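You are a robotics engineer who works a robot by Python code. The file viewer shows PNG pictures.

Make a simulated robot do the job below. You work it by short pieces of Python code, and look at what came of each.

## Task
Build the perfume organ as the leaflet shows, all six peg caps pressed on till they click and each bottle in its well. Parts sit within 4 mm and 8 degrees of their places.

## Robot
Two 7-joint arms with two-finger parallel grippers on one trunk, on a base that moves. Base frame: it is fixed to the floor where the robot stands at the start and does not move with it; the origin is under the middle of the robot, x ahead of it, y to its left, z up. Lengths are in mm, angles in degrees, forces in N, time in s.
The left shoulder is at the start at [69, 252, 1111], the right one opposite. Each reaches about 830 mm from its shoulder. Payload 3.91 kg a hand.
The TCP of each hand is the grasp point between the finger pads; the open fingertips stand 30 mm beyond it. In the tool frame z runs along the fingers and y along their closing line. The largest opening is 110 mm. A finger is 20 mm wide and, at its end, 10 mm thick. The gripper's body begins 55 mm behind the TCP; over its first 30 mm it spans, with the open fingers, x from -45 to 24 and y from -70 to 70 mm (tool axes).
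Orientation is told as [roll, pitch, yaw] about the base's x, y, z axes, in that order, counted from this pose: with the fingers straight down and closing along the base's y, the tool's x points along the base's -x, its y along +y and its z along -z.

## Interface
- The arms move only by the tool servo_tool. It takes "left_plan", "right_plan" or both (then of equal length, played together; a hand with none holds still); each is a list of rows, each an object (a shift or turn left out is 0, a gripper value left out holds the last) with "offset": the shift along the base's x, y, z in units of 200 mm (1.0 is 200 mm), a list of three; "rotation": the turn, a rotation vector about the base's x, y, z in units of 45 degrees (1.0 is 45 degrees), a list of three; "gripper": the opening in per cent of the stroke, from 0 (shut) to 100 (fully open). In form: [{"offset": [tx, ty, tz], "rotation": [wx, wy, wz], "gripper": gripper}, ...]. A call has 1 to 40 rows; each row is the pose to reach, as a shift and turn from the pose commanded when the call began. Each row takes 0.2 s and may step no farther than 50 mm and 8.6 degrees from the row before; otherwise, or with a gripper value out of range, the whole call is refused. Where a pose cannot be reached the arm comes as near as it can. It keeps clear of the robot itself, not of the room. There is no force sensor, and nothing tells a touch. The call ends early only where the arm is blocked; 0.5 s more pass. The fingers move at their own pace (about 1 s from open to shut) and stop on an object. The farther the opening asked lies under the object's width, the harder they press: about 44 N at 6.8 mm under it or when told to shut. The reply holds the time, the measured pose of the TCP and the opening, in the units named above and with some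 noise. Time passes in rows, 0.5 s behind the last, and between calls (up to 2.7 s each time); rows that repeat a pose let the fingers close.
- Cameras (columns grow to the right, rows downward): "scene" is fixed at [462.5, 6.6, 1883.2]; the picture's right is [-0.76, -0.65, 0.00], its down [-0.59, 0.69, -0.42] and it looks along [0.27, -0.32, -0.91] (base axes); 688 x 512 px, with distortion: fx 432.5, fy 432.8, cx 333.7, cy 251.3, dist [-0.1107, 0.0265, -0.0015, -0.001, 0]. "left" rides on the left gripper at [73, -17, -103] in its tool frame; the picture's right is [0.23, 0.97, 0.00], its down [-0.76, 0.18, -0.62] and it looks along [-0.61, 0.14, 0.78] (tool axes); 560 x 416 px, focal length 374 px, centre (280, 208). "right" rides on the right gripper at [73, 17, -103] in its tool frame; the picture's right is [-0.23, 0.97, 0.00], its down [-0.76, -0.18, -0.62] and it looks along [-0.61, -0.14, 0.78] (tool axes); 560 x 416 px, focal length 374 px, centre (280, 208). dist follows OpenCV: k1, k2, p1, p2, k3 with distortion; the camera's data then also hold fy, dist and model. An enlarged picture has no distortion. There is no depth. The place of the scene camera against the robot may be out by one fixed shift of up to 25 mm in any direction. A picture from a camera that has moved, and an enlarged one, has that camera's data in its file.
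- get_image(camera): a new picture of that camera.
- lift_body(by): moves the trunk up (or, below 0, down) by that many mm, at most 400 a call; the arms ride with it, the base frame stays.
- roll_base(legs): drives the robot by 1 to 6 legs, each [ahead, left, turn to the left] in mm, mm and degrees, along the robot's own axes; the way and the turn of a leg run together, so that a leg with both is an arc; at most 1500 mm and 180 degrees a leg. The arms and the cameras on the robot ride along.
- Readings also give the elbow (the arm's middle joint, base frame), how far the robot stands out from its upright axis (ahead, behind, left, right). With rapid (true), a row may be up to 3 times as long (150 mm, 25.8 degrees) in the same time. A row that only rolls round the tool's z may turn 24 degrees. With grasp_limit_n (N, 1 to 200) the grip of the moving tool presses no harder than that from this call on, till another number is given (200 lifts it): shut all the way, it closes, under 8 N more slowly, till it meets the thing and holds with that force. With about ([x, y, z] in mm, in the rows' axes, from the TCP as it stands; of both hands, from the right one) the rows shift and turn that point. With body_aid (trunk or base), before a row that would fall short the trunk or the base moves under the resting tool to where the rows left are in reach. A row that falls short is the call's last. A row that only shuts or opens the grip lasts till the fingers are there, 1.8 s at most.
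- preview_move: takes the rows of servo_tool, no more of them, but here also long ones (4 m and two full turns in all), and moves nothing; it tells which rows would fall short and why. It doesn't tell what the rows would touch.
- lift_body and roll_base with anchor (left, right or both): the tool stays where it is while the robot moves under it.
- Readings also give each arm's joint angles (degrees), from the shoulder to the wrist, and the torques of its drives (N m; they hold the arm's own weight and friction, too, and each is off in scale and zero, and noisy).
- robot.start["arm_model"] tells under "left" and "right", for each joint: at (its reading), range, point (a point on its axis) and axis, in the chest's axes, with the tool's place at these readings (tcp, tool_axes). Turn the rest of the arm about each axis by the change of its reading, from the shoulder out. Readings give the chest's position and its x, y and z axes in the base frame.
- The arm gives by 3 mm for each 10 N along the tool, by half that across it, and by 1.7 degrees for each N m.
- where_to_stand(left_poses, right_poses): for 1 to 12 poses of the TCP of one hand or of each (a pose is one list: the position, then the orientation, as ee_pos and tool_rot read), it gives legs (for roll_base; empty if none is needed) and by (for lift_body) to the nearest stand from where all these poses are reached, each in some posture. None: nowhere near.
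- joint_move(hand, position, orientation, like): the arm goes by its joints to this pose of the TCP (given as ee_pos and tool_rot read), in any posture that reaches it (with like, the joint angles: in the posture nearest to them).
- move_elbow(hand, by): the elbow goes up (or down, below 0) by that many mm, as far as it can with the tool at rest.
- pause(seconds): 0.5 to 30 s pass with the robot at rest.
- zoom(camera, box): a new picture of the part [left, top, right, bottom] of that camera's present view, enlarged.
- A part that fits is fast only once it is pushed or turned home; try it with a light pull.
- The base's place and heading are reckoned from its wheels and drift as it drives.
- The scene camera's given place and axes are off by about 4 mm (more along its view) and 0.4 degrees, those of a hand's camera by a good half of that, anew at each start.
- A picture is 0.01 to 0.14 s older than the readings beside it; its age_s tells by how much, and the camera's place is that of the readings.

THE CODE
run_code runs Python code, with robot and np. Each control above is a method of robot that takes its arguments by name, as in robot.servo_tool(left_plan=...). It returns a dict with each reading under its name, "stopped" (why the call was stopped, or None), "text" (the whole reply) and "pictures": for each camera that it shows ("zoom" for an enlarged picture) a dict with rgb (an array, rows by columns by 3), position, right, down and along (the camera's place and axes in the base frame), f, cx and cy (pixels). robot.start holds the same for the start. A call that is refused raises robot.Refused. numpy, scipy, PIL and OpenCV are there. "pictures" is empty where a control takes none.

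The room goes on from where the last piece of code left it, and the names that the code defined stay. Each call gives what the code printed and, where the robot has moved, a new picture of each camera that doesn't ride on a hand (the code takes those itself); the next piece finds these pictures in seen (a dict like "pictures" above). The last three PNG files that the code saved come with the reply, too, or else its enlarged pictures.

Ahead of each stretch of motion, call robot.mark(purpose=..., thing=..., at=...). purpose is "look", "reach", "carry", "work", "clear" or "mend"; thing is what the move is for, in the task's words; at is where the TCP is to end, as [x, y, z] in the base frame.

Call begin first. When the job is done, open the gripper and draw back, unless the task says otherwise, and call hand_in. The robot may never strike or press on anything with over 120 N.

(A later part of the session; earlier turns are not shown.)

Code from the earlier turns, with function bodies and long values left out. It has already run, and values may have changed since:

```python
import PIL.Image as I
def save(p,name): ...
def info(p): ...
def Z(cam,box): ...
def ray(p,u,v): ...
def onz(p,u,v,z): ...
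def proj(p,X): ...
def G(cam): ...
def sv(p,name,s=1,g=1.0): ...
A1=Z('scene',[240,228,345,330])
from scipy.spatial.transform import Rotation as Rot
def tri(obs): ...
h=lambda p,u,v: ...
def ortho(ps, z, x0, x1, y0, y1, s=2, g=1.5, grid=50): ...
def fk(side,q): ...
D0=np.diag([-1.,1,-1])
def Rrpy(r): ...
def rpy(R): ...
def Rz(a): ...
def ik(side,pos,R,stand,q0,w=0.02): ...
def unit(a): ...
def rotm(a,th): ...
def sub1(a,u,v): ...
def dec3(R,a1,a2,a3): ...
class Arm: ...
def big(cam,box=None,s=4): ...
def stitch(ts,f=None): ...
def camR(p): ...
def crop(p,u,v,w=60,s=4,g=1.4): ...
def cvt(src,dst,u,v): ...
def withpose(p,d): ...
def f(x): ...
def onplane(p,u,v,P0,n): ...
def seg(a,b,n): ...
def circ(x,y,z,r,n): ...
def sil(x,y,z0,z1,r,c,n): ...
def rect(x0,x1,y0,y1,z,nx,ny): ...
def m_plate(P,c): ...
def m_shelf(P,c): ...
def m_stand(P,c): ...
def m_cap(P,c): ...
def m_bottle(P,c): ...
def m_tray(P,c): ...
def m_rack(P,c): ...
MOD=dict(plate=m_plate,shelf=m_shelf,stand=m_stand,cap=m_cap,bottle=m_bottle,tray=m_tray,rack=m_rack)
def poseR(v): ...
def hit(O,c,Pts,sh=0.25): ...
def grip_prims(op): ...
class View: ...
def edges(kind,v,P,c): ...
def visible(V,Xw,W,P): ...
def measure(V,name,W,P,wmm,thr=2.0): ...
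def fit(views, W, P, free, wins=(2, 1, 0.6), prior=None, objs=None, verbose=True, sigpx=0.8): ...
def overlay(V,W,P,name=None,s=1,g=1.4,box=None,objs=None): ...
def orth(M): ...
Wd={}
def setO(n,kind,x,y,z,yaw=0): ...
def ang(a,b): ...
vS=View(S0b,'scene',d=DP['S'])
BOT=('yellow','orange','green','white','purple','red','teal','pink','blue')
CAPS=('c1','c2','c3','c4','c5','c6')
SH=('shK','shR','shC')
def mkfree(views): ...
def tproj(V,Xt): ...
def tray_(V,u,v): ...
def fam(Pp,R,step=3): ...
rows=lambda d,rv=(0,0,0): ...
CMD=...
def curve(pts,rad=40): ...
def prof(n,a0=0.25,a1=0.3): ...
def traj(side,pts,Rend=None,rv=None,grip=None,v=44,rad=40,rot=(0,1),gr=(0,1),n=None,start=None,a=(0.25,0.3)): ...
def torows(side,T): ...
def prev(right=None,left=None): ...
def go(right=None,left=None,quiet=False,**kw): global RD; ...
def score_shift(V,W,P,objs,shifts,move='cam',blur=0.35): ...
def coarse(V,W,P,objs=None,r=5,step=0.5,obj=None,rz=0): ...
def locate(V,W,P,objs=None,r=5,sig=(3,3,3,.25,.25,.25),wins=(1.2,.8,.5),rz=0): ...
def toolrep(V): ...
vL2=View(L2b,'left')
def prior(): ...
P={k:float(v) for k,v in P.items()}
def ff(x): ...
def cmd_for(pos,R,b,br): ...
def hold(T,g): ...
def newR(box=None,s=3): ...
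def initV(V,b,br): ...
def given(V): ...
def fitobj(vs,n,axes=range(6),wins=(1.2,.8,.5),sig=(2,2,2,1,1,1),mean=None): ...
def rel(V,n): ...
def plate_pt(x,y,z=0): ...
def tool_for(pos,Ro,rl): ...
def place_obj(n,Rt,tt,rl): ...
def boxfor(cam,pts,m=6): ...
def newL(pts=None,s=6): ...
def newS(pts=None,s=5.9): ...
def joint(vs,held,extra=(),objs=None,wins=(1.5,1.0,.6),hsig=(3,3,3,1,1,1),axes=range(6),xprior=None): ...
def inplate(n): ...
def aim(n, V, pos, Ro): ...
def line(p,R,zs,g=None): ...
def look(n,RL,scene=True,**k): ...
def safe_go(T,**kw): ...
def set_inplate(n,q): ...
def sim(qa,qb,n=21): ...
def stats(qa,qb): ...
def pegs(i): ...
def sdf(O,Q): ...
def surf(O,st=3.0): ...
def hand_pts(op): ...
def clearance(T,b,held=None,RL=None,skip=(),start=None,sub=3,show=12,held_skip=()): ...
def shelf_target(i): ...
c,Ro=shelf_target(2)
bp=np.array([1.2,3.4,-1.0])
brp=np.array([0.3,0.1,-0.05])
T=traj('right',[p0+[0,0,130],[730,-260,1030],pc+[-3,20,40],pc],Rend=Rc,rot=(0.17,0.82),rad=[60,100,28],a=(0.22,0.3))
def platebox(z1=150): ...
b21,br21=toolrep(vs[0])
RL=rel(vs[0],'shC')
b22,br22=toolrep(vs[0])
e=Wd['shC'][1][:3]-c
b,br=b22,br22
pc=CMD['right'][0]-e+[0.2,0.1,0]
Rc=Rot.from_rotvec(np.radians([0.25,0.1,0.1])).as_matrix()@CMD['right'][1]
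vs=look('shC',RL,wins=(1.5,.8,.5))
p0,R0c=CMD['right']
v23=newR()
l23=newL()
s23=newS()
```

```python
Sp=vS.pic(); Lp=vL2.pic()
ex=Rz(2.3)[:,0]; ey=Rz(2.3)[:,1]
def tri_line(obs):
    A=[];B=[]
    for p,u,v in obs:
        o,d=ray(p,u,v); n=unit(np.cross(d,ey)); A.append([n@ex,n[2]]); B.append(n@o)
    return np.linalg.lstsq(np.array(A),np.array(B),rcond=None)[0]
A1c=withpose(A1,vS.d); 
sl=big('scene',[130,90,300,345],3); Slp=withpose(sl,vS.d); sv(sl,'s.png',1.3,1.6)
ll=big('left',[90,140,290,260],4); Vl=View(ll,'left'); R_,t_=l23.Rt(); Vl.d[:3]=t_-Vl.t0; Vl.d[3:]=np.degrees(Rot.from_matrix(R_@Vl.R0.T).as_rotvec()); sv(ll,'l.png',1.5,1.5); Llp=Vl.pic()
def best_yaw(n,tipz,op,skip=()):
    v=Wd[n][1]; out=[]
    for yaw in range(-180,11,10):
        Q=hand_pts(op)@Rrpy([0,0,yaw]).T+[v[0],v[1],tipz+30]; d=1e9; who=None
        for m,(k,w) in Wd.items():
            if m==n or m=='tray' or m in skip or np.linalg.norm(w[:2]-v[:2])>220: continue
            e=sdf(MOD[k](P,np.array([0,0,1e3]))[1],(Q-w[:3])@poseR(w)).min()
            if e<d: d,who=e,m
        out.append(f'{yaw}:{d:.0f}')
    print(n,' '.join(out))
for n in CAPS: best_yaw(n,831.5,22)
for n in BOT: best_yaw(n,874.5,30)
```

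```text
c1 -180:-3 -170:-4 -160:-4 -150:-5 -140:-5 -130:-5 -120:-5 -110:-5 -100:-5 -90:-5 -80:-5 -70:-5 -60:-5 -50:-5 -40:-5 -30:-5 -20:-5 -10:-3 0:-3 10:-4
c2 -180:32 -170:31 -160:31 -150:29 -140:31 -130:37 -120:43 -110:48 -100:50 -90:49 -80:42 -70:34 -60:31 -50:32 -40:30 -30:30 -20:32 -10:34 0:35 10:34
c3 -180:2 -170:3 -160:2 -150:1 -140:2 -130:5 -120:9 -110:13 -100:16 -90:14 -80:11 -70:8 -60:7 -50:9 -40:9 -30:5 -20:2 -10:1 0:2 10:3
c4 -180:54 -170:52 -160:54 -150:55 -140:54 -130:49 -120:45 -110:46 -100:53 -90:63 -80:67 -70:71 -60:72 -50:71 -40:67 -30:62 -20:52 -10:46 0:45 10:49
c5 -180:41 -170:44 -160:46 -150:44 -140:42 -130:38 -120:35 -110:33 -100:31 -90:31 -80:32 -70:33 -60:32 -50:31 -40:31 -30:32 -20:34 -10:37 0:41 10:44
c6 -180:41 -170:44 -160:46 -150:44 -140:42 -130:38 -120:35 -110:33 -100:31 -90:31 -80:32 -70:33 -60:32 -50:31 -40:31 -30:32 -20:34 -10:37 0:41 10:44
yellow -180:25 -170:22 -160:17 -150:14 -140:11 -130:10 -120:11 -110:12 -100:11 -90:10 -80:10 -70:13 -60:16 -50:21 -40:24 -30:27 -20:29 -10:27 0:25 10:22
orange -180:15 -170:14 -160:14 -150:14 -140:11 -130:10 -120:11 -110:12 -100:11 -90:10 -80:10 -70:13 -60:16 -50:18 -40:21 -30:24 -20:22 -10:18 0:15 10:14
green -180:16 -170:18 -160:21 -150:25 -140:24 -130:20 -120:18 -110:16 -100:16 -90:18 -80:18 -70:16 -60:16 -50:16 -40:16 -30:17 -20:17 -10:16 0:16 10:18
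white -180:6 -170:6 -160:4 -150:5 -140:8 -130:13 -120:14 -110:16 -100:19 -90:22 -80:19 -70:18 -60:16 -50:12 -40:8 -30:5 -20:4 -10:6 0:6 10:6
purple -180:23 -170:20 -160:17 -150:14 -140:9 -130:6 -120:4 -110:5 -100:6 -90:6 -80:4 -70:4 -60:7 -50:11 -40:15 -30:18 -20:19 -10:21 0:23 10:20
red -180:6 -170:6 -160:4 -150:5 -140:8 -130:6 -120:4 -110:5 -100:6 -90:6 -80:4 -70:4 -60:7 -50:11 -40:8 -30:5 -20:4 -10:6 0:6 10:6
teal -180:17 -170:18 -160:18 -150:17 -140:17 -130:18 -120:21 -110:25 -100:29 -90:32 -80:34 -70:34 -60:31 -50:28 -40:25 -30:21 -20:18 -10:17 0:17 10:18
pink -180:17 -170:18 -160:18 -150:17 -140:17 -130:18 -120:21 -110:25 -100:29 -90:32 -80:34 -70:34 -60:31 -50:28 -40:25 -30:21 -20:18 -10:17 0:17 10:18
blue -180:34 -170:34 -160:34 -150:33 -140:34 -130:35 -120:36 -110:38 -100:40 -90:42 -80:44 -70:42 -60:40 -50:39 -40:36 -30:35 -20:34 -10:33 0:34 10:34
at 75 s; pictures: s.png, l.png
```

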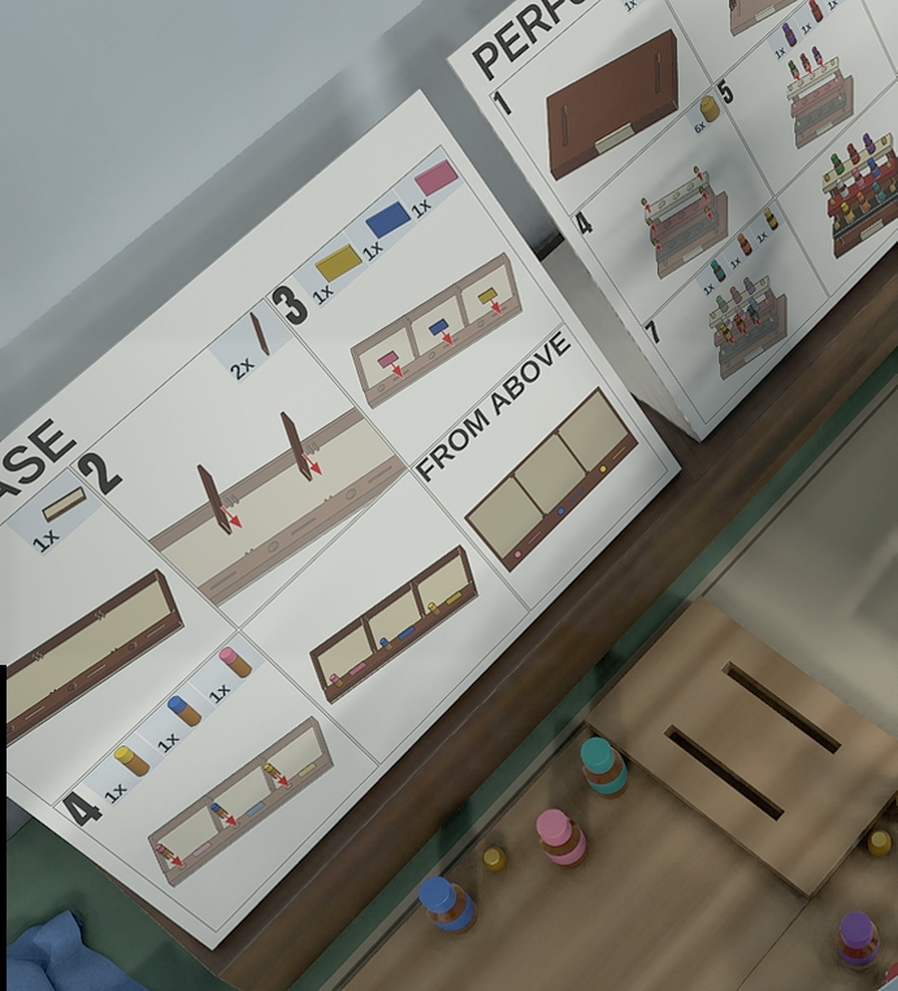

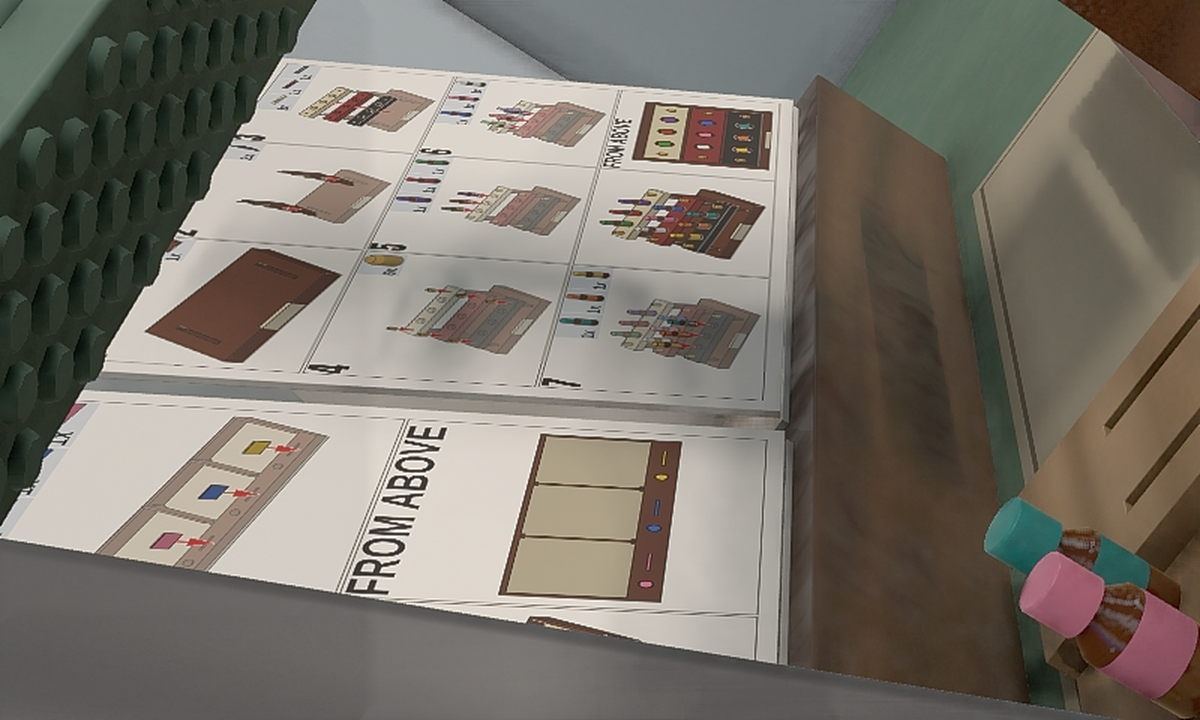

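```python
S_=lambda u,v:(Slp,u/1.3,v/1.3); L_=lambda u,v:(Llp,u/1.5,v/1.5)
print('holder top edge',tri_line([S_(218,980),L_(816,500)]))
print('holder base',tri_line([S_(560,723),L_(1000,510)]))
print('leaflet bottom',tri([S_(680,468),L_(783,431)]), tri([S_(699,440),L_(782,415)]))
print('grid a',tri([S_(411,473),L_(400,0+0)]) if False else '', tri([S_(568,330),L_(444,427)]), tri([S_(583,215),L_(310,370)]))
print(np.array([870.35,-53.07,0])@ex)
```

```text
holder top edge [915.77 909.33]
holder base [898.88 838.14]
leaflet bottom (array([ 942.9 , -319.67,  915.68]), [0.3, 0.3]) (array([ 948.85, -344.74,  913.72]), [0.8, 0.8])
grid a  (array([1009.69, -310.82, 1021.95]), [2.4, 2.4]) (array([1037.53, -358.1 , 1068.77]), [1.7, 1.7])
867.5190475581551
at 75 s; pictures: none, as the robot has not moved
```

```python
def m_block(P,c): return [seg([0,0,0],[1,0,0],1)],[('b',0,120,-900,200,-90,0)]
def m_sheet(P,c): return [seg([0,0,0],[1,0,0],1)],[('b',0,10,-900,200,0,380)]
def m_case(P,c): return [seg([0,0,0],[1,0,0],1)],[('b',0,240,0,400,-60,0)]
MOD.update(block=m_block,sheet=m_sheet,case=m_case)
OBST={'holder':('block',np.r_[915.8*ex[:2],909.3,0,0,2.3]),'leaflet':('sheet',np.r_[929.3*ex[:2],915.7,0,32,2.3]),'giftcase':('case',np.array([535,125,880,0,0,2.3]))}
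def clr(T,b,*a,**k):
    Wd.update(OBST)
    try: return clearance(T,b,*a,**k)
    finally:
        for n in OBST: Wd.pop(n)
for n in SH: Wd[n][1][3:5]=0
BIAS=[]
def addbias(b,br): BIAS.append((CMD['right'][0].copy(),rpy(CMD['right'][1])[2],b.copy(),br.copy()))
yv=Wd['yellow'][1]; gY=np.array([yv[0],yv[1],904.8])
b=np.array([1.0,2.5,-1.0]); br=np.zeros(3)
pc,Rc=cmd_for(gY,Rrpy([0,0,2.5]),b,br)
T=traj('right',[[715,-370,1008],pc+[0,0,62],pc],Rend=Rc,grip=34,gr=(0.2,0.6),rot=(0,0.85),rad=[50,36],a=(0.2,0.3))
clr(T,b,show=25)
robot.mark(purpose='reach',thing='yellow bottle, which blocks a peg cap',at=pc.round().tolist())
r=safe_go(T)
v24=newR(); initV(v24,b,br); given(v24)
locate(v24,Wd,P,r=4,rz=2); b24,br24=toolrep(v24); print(rel(v24,'yellow')[0]); addbias(b24,br24)
overlay(v24,Wd,P,'r.png');
```

```text
clearance {'hand-yellow': (7.4, 14.0), 'hand-shC': (19.2, 8.3), 'hand-stL': (24.0, 5.0), 'hand-orange': (24.4, 16.0)}
preview 16 rows: every row is in reach
t 78.5 stopped None cmd [ 680.3  -262.14  905.8 ] yaw 2.50 err [ 0.7   0.84 -0.1 ] [-0.1 -0.  -0.1] open 34.3 q [128.4, 57.8, -103.9, 116.1, -88.2, 82.6, -124.7] tq [13.92, -0.38, 7.34, 0.1, -0.05, -0.04, 0.03] chest [272.9, 15.5, 1118.0]
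given-cmd [-0.18  0.65 -0.81] [-0.18  0.12 -0.13]
fit n 423 med 0.55 {'0:plate': 36, '0:tray': 8, '0:rack': 17, '0:stL': 10, '0:shR': 7, '0:yellow': 153, '0:orange': 77, '0:purple': 64, '0:c1': 51}
coarse (array([0.63, 0.9 , 0.21]), 8.06, 3.04) d [ 0.86  1.63  0.53 -0.18  0.13 -0.09] sd [0.08 0.06 0.06 0.02 0.03 0.01]
tool in map [ 681.92 -258.45  905.19] [-0.17  0.13  2.41] bias [ 1.61  3.68 -0.61] [-0.18  0.13 -0.09]
[ 0.49 -0.93 76.59]
at 79 s; pictures: scene, r.png
```

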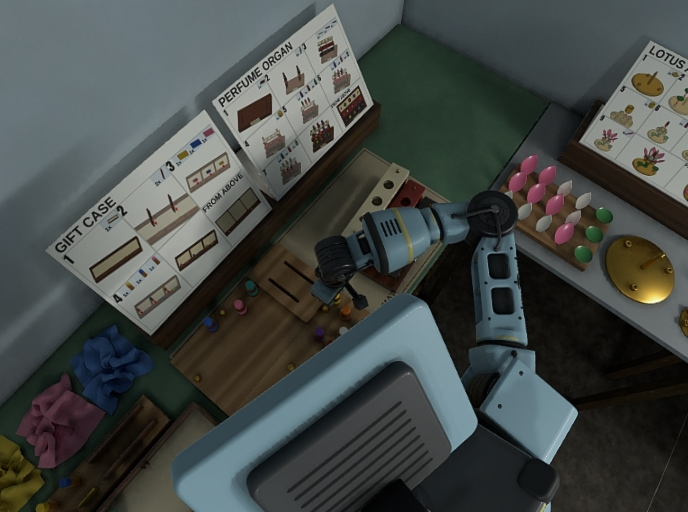

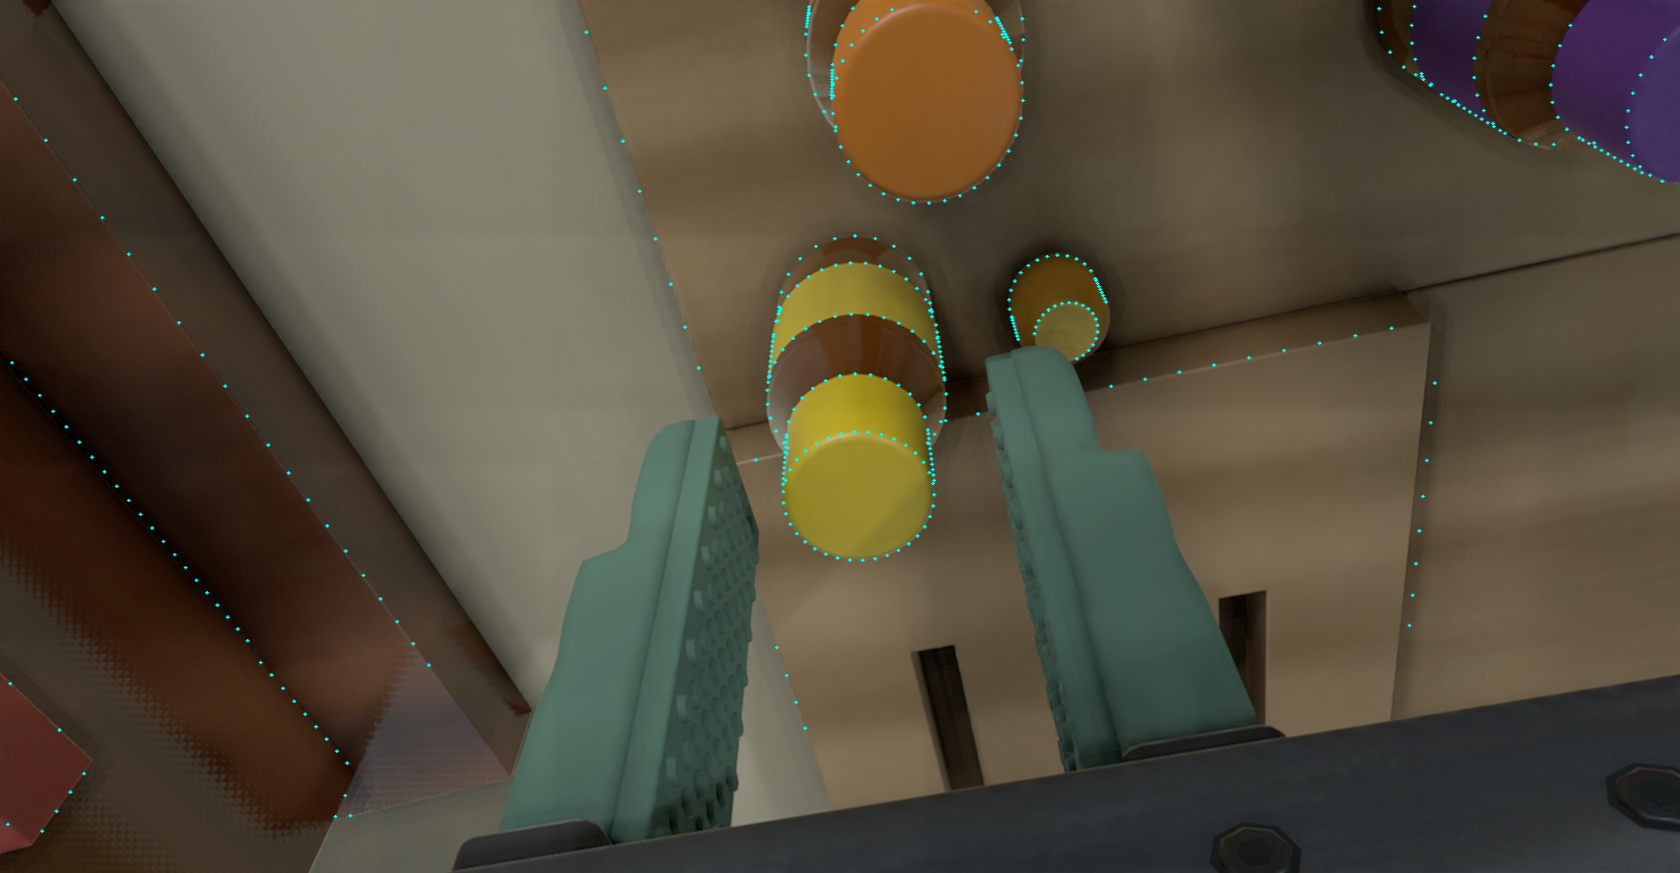

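```python
b,br=b24,br24
pc,Rc=cmd_for(gY+[0,0,0.3],Rrpy([0,0,2.5]),b,br)
r=go([(pc,Rc,28),(pc,Rc,15)])
d=np.array([-4.3,-12.9,0])
robot.mark(purpose='carry',thing='yellow bottle, set aside to free a peg cap',at=(pc+d).round().tolist())
r=go([(pc+[0,0,3.5],Rc,15),(pc+d*0.5+[0,0,4.5],Rc,15),(pc+d+[0,0,3],Rc,15),(pc+d+[0,0,-0.4],Rc,15)])
p0=CMD['right'][0]
robot.mark(purpose='clear',thing='yellow bottle',at=(p0+[0,0,24]).round().tolist())
r=go([(p0,Rc,31),(p0+[0,0,10],Rc,31),(p0+[0,0,24],Rc,31)])
Wd['yellow'][1][:2]+=d[:2]
v25=newR(); initV(v25,b,br); given(v25)
locate(v25,Wd,P,objs=[n for n in Wd if n!='yellow'],r=2,rz=2); b25,br25=toolrep(v25); print(coarse(v25,Wd,P,obj='yellow',r=3)); fitobj([v25],'yellow',axes=(0,1)); fitobj([v25],'c1',axes=(0,1))
overlay(v25,Wd,P,'r.png');
```

```text
t 79.4 stopped None cmd [ 679.69 -263.32  905.71] yaw 2.59 err [-0.29  0.02  0.69] [-0.06 -0.37 -0.19] open 17.8 q [128.4, 58.4, -103.8, 116.4, -88.4, 82.3, -124.9] tq [13.43, -0.89, 7.31, -0.03, -0.09, -0.02, -0.02] chest [272.9, 15.5, 1118.0]
t 80.7 stopped None cmd [ 675.39 -276.22  905.31] yaw 2.59 err [0.01 0.42 0.59] [-0.17 -0.17 -0.09] open 17.8 q [130.2, 60.3, -106.7, 117.0, -88.3, 81.1, -126.6] tq [12.63, -0.81, 6.66, 0.21, 0.04, 0.12, 0.06] chest [271.9, 14.7, 1121.8]
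t 81.9 stopped None cmd [ 675.39 -276.22  929.31] yaw 2.59 err [-0.79 -0.58  0.39] [ 0.04 -0.37 -0.19] open 31.2 q [132.2, 60.7, -104.7, 117.2, -85.9, 83.9, -126.8] tq [13.14, -2.08, 7.25, -0.85, 0.01, 0.06, -0.06] chest [271.9, 14.6, 1121.6]
given-cmd [-0.43 -1.16 -0.63] [-0.01 -0.2  -0.08]
fit n 323 med 0.47 {'0:plate': 41, '0:tray': 7, '0:rack': 27, '0:stL': 18, '0:shR': 33, '0:shK': 11, '0:orange': 63, '0:purple': 63, '0:c1': 60}
coarse (array([ 0.45, -0.08,  0.21]), 7.35, 3.91) d [-0.62 -0.55 -0.24  0.14 -0.29 -0.11] sd [0.1  0.08 0.06 0.02 0.03 0.01]
tool in map [ 676.89 -272.97  928.83] [ 0.13 -0.3   2.39] bias [ 1.5   3.25 -0.48] [-0.04 -0.16 -0.19]
(array([0., 0., 0.]), 9.03, 3.96)
fit n 152 med 0.48 {'0:yellow': 152}
yellow [ 677.15 -272.62  828.6     0.      0.      0.  ] moved [ 0.15 -0.08  0.    0.    0.    0.  ] sd [0.03 0.02]
fit n 60 med 0.42 {'0:c1': 60}
c1 [ 685.41 -226.47  828.6     0.      0.      0.  ] moved [-0.08 -0.01  0.    0.    0.    0.  ] sd [0.04 0.03]
at 82 s; pictures: scene, r.png
```

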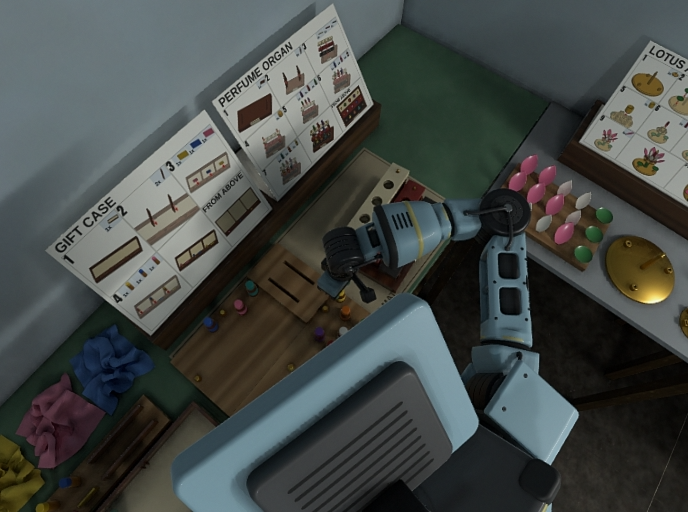

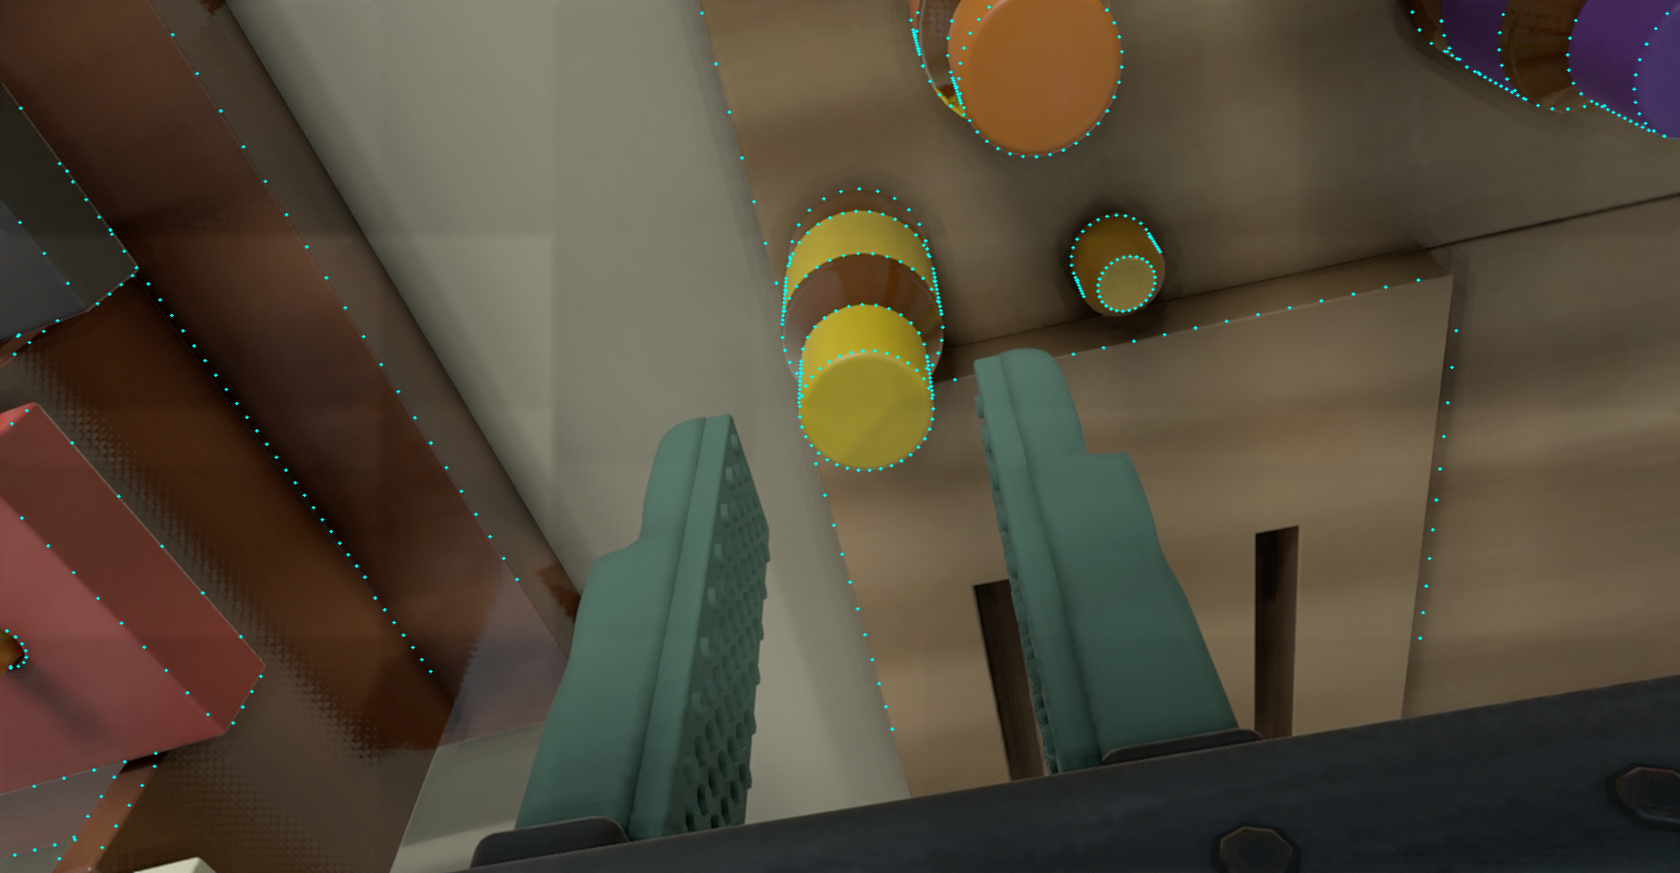

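```python
b,br=b25,br25
cv_=Wd['c1'][1]; g=np.array([cv_[0],cv_[1],861.6])-1.0*ex
pc,Rc=cmd_for(g,Rrpy([0,0,2.5]),b+[0,0.2,0],br); p0=CMD['right'][0]
T=traj('right',[np.r_[pc[:2],p0[2]],pc],Rend=Rc,grip=22,gr=(0,0.25),rot=(0,0.4),rad=[20],v=26,a=(0.25,0.4))
clr(T,b,show=15)
robot.mark(purpose='reach',thing='peg cap',at=pc.round().tolist())
r=safe_go(T)
v26=newR(); initV(v26,b,br); given(v26)
locate(v26,Wd,P,r=2,rz=2); b26,br26=toolrep(v26); print(rel(v26,'c1')[0]); addbias(b26,br26)
overlay(v26,Wd,P,'r.png');
```

```text
clearance {'hand-tray': (3.2, 6.0), 'hand-rack': (3.4, 5.0), 'hand-c1': (3.5, 6.0), 'hand-yellow': (6.6, 6.0)}
preview 6 rows: every row is in reach
t 83.6 stopped None cmd [ 682.91 -229.96  862.08] yaw 2.69 err [-1.21 -0.24 -0.78] [-0.23 -0.27 -0.29] open 22.2 q [123.3, 52.2, -106.2, 114.8, -93.0, 77.4, -119.8] tq [14.26, 0.28, 7.18, 0.37, -0.07, -0.02, -0.01] chest [272.0, 14.5, 1121.6]
given-cmd [-0.85 -1.13  0.05] [-0.21 -0.23 -0.33]
fit n 412 med 0.65 {'0:plate': 7, '0:tray': 7, '0:rack': 8, '0:yellow': 87, '0:orange': 138, '0:purple': 106, '0:c1': 59}
coarse (array([-0.54, -0.41, -0.21]), 8.59, 4.18) d [-0.73  0.26 -0.08 -0.22  0.04 -0.06] sd [0.05 0.05 0.04 0.02 0.03 0.01]
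tool in map [ 683.6  -226.94  861.51] [-0.22  0.05  2.44] bias [ 0.69  3.03 -0.57] [-0.26 -0.12 -0.25]
[-1.86  0.51 32.9 ]
at 84 s; pictures: scene, r.png
```

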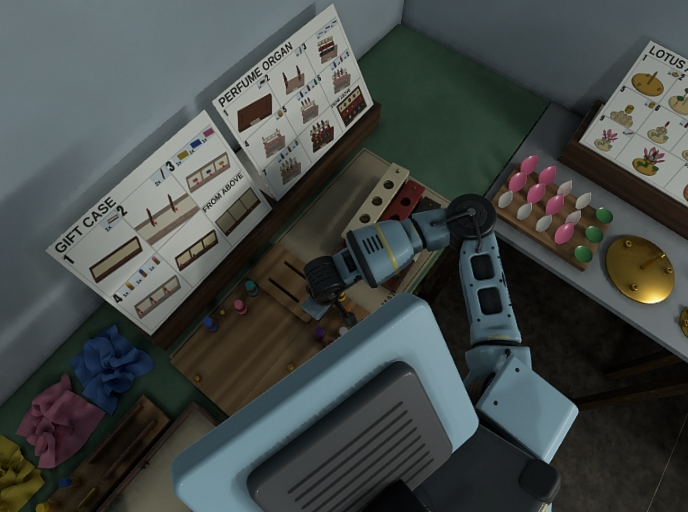

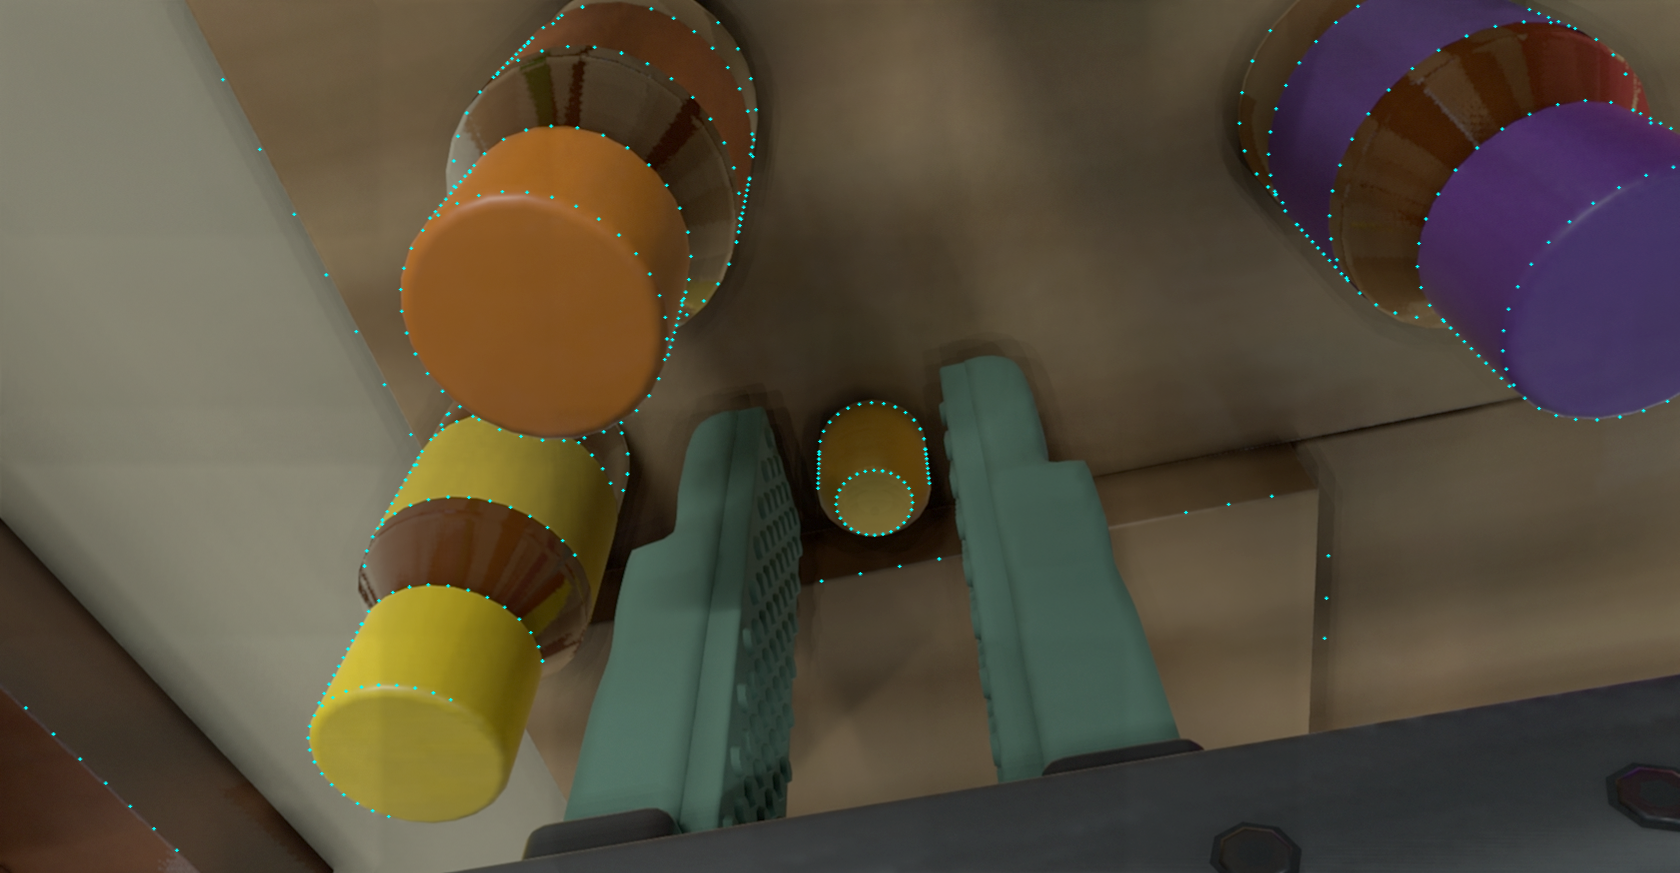

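```python
p0,R0c=CMD['right']
r=go([(p0,R0c,0)])
b,br=b26,br26
def held_rel(n,b,br,V=None):
    V=newR([215,100,365,215],4); initV(V,b,br); V.objs=[n]
    Rt,tt=V.tool(); r0=rel(V,n); r0[0][1]=0.2; place_obj(n,Rt,tt,r0); Wd[n][1][2]=828.6
    fitobj([V],n,axes=(0,1),wins=(1.2,.8,.4)); rl=rel(V,n); print('rel',rl[0]); return (rl[0],D0.copy()),V
RL,v27=held_rel('c1',b,br)
def peg(i,side):
    return pegs(i)[0 if side=='L' else 1]
SHZ=lambda i: Wd[('shK','shR','shC')[i]][1][2]
YP=-82.7; RP=Rrpy([0,0,YP])
def hover_cmd(pos,RL,b,br,R=RP):
    return cmd_for(np.array(pos)-R@RL[0],R,b,br)
bp=np.array([1.6,3.3,-1.4]); brp=np.array([0.1,0.05,-0.1])
tg=peg(2,'L'); pc,Rc=hover_cmd(tg+[0,0,6],RL,bp,brp)
T=traj('right',[p0+[0,0,105],pc+[-8,35,28],pc],Rend=Rc,rot=(0.24,0.9),rad=[36,25],a=(0.22,0.3))
clr(T,bp,'c1',RL,show=25)
robot.mark(purpose='carry',thing='peg cap',at=(pc-[0,0,15]).round().tolist())
r=safe_go(T)
b,br=bp,brp
def near(pt,m=45,dz=(-25,35)): return [np.array(pt)+[x,y,z] for x in (-m,m) for y in (-m,m) for z in dz]
def look2(n,RL,scene=True,wins=(2,1.2,.7,.45),hsig=(2,2,2,.3,.3,.001),rbox=None,xo=()):
    v=newR(rbox); initV(v,b,br); given(v); place_obj(n,*v.tool(),RL); Wd[n][1][3:]=np.degrees(Rot.from_matrix(v.tool()[0]@Rrpy([0,0,rpy(v.tool()[0])[2]]).T).as_rotvec())*[1,1,0]
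    r0=rel(v,n)
    v.objs=[m for m in Wd if m!=n]; print(coarse(v,Wd,P,r=3,rz=2)); v.objs=None; place_obj(n,*v.tool(),r0)
    vs=[v,newL()]+([newS()] if scene else [])
    for V in vs[1:]: V.occ=[(*v.tool(),v.op+1.5)]
    for V in vs[1:2]: V.d[:3]+=LD
    joint(vs,[n],wins=wins,hsig=hsig,axes=(0,1,2,3,4)); return vs
LD=np.zeros(3)
vs=look2('c1',RL); b28,br28=toolrep(vs[0]); print('rel',rel(vs[0],'c1')[0],'cap-peg',Wd['c1'][1][:3]-tg)
def show(vs,n,w=55):
    ims=[]
    for V in vs:
        u,v=V.proj(Wd[n][1][:3])[0]; R,t=V.Rt(); k=V.p['f']/np.linalg.norm(Wd[n][1][:3]-t); ww=w*k*0.5
        a=overlay(V,Wd,P,s=640/(2*ww),box=[u-ww,v-ww,u+ww,v+ww],g=1.6); c=np.zeros((660,660,3),np.uint8); a=a[:660,:660]; c[:a.shape[0],:a.shape[1]]=a; ims.append(c)
    I.fromarray(np.hstack(ims)).save('m.png')
show(vs,'c1'); overlay(vs[0],Wd,P,'r.png');
```

```text
t 84.1 stopped None cmd [ 682.91 -229.96  862.08] yaw 2.69 err [-1.01 -0.34 -0.88] [ 0.05  0.04 -0.19] open 14.0 q [123.2, 52.3, -106.1, 114.5, -92.5, 77.3, -120.2] tq [14.24, 0.35, 7.25, 0.2, -0.01, 0.02, -0.05] chest [272.0, 14.5, 1121.6]
fit n 29 med 0.28 {'0:c1': 29}
c1 [ 685.65 -226.85  828.6     0.      0.      0.  ] moved [ 0.23 -0.07  0.    0.    0.    0.  ] sd [0.04 0.04]
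rel [-2.09  0.12 32.91]
clearance {'held-tray': (0.6, 0.3), 'hand-rack': (3.3, 0.3), 'hand-tray': (3.5, 0.3), 'held-rack': (3.9, 0.3), 'held-stL': (7.5, 20.0), 'hand-yellow': (10.7, 0.7), 'hand-stL': (11.1, 20.0), 'held-shC': (14.8, 20.0), 'hand-shC': (17.7, 20.0)}
preview 20 rows: every row is in reach
t 88.5 stopped None cmd [ 729.29 -390.49  996.16] yaw -82.60 err [-0.19 -1.11 -0.06] [ 0.03 -0.16  0.2 ] open 14.0 q [139.2, 64.8, -103.8, 96.8, -81.2, 93.4, -66.2] tq [13.19, -4.05, 7.88, -1.02, -0.03, 0.02, -0.04] chest [273.9, 14.4, 1119.7]
given-cmd [-0.52 -1.13 -0.58] [ 0.03 -0.05  0.12]
(array([-0.13, -1.32, -0.49]), 8.2, 3.2)
fit n 2632 med 0.45 
right moved [-0.5   0.13 -0.28 -0.01 -0.01  0.26]
left moved [ 0.02  0.34  0.56  0.02  0.03 -0.02]
scene moved [-0.   -0.    0.13 -0.   -0.01 -0.03]
c1 [ 730.99 -390.08  961.67   -0.01    0.08    0.  ] moved [-0.16  0.48  0.31 -0.01  0.08  0.  ] sd [0.07 0.08 0.08 0.24 0.26]
tool in map [ 730.65 -388.4   994.  ] [  0.01  -0.01 -82.44] bias [ 1.35  2.09 -2.16] [0.09 0.04 0.16]
rel [-1.71  0.11 32.33] cap-peg [-0.3  -0.84  5.82]
at 89 s; pictures: scene, m.png, r.png
```

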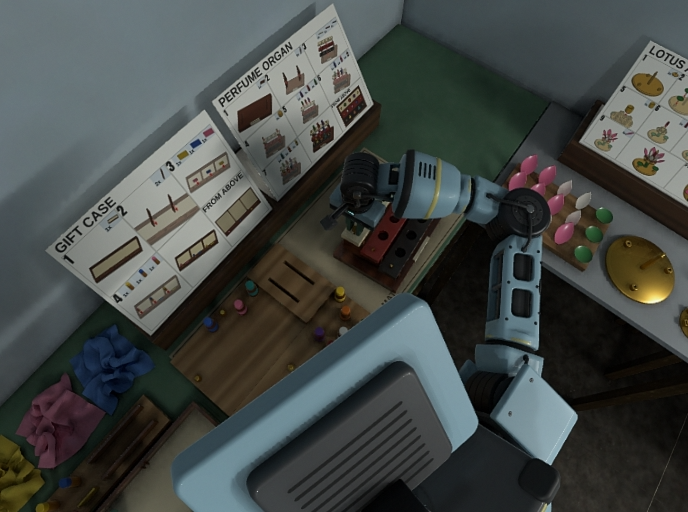

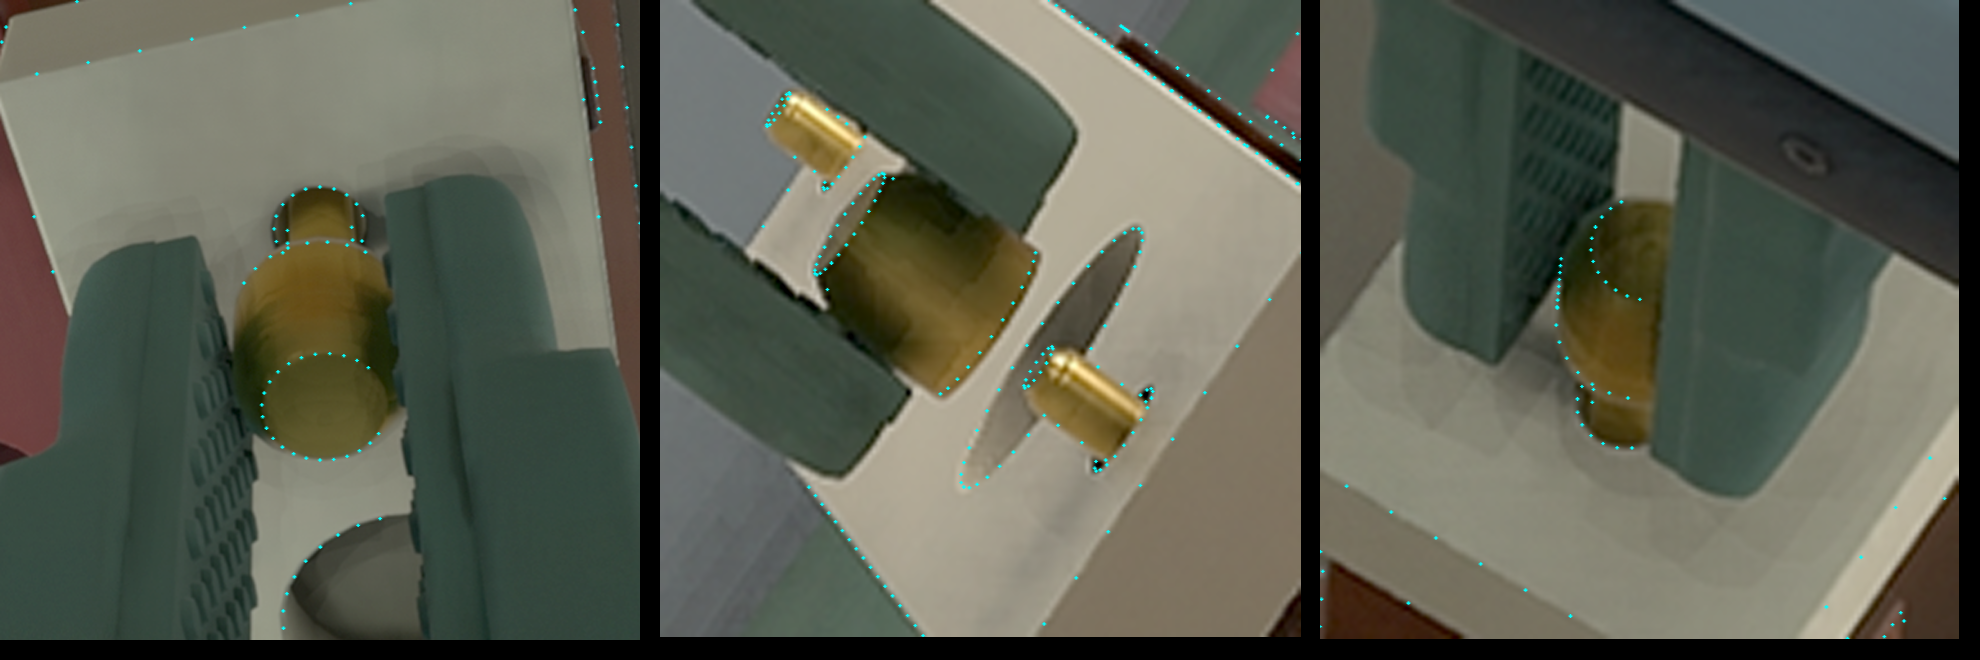

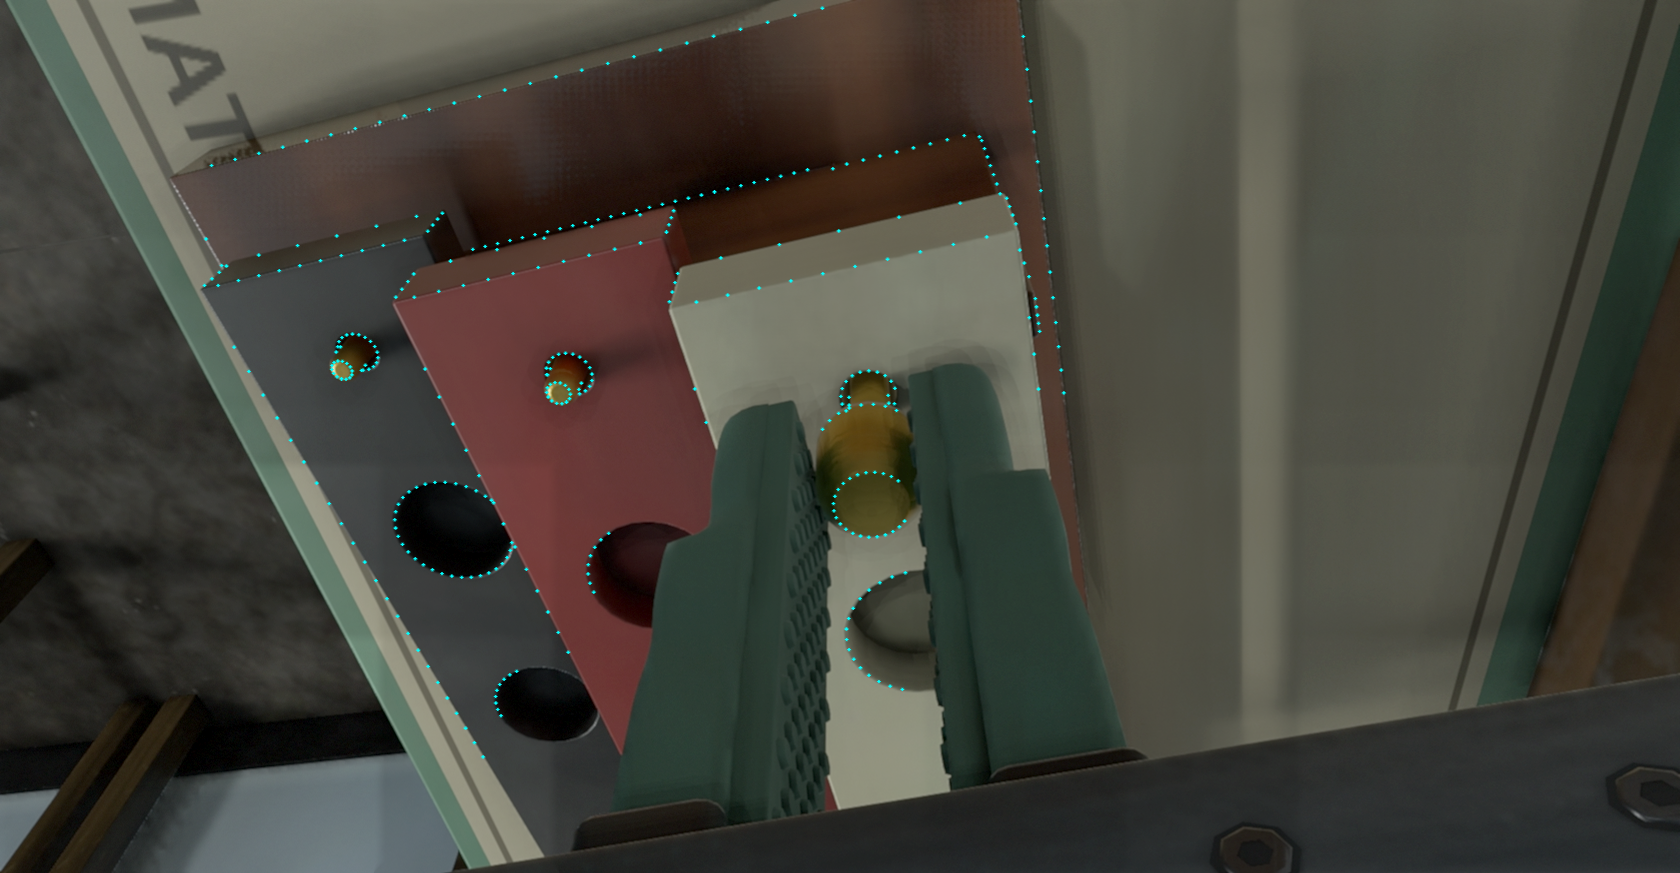

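```python
joint(vs,['stL'],wins=(.8,.5),hsig=(.3,.3,.2,.3,.1,.2)); print(inplate('stL'),peg(2,'L')-tg); tg=peg(2,'L')
RL=(rel(vs[0],'c1')[0],D0.copy()); b,br=b28,br28; addbias(b,br)
home=np.r_[tg[:2],SHZ(2)]
pc=CMD['right'][0]+home-Wd['c1'][1][:3]; Rc=CMD['right'][1]; print(pc-CMD['right'][0])
robot.mark(purpose='work',thing='peg cap, pressed onto its peg',at=pc.round().tolist())
r=go(line(pc,Rc,[12.5,10,7,4,1.5]))
vs=look2('c1',RL); b29,br29=toolrep(vs[0]); print('rel',rel(vs[0],'c1')[0],'cap-home',Wd['c1'][1][:3]-home)
show(vs,'c1')
```

```text
fit n 2628 med 0.44 
right moved [-0.   -0.05 -0.01  0.01  0.    0.02]
left moved [ 0.04  0.04  0.03  0.    0.01 -0.  ]
scene moved [ 0.    0.02  0.1   0.   -0.   -0.01]
stL [ 677.17 -397.06  841.84   -0.18   -0.01    7.64] moved [-0.06 -0.01 -0.07  0.13  0.07  0.05] sd [0.04 0.09 0.05 0.08 0.04 0.06]
[  0.27 104.3    0.23  -0.18  -0.01   0.32] [ 0.11 -0.19 -0.14]
[  0.41   0.66 -14.64]
t 89.9 stopped None cmd [ 729.7  -389.83  983.03] yaw -82.60 err [-0.3   0.43  0.87] [-0.07 -0.17  0.2 ] open 14.0 q [137.8, 64.9, -104.1, 97.3, -82.0, 91.9, -65.9] tq [12.45, -2.78, 7.33, -0.59, -0.1, -0.16, -0.02] chest [273.8, 14.5, 1119.7]
given-cmd [-0.67  0.39 -0.5 ] [ 0.13 -0.18  0.21]
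(array([0.08, 0.83, 1.82]), 8.32, 3.4)
fit n 2520 med 0.47 
right moved [-0.05 -0.31 -1.05  0.03  0.06  0.03]
left moved [-0.1   0.34  0.59  0.01  0.01 -0.02]
scene moved [-0.03 -0.02  0.15 -0.   -0.01 -0.03]
c1 [ 731.42 -388.67  949.34    0.27   -0.01   -0.  ] moved [-0.04 -0.09 -1.03  0.27  0.    0.  ] sd [0.07 0.08 0.08 0.25 0.25]
tool in map [ 731.03 -387.17  981.59] [ -0.04   0.03 -82.41] bias [ 1.32  2.66 -1.44] [0.13 0.09 0.19]
rel [-1.55  0.21 32.24] cap-home [0.02 0.76 2.31]
at 90 s; pictures: scene, m.png
```

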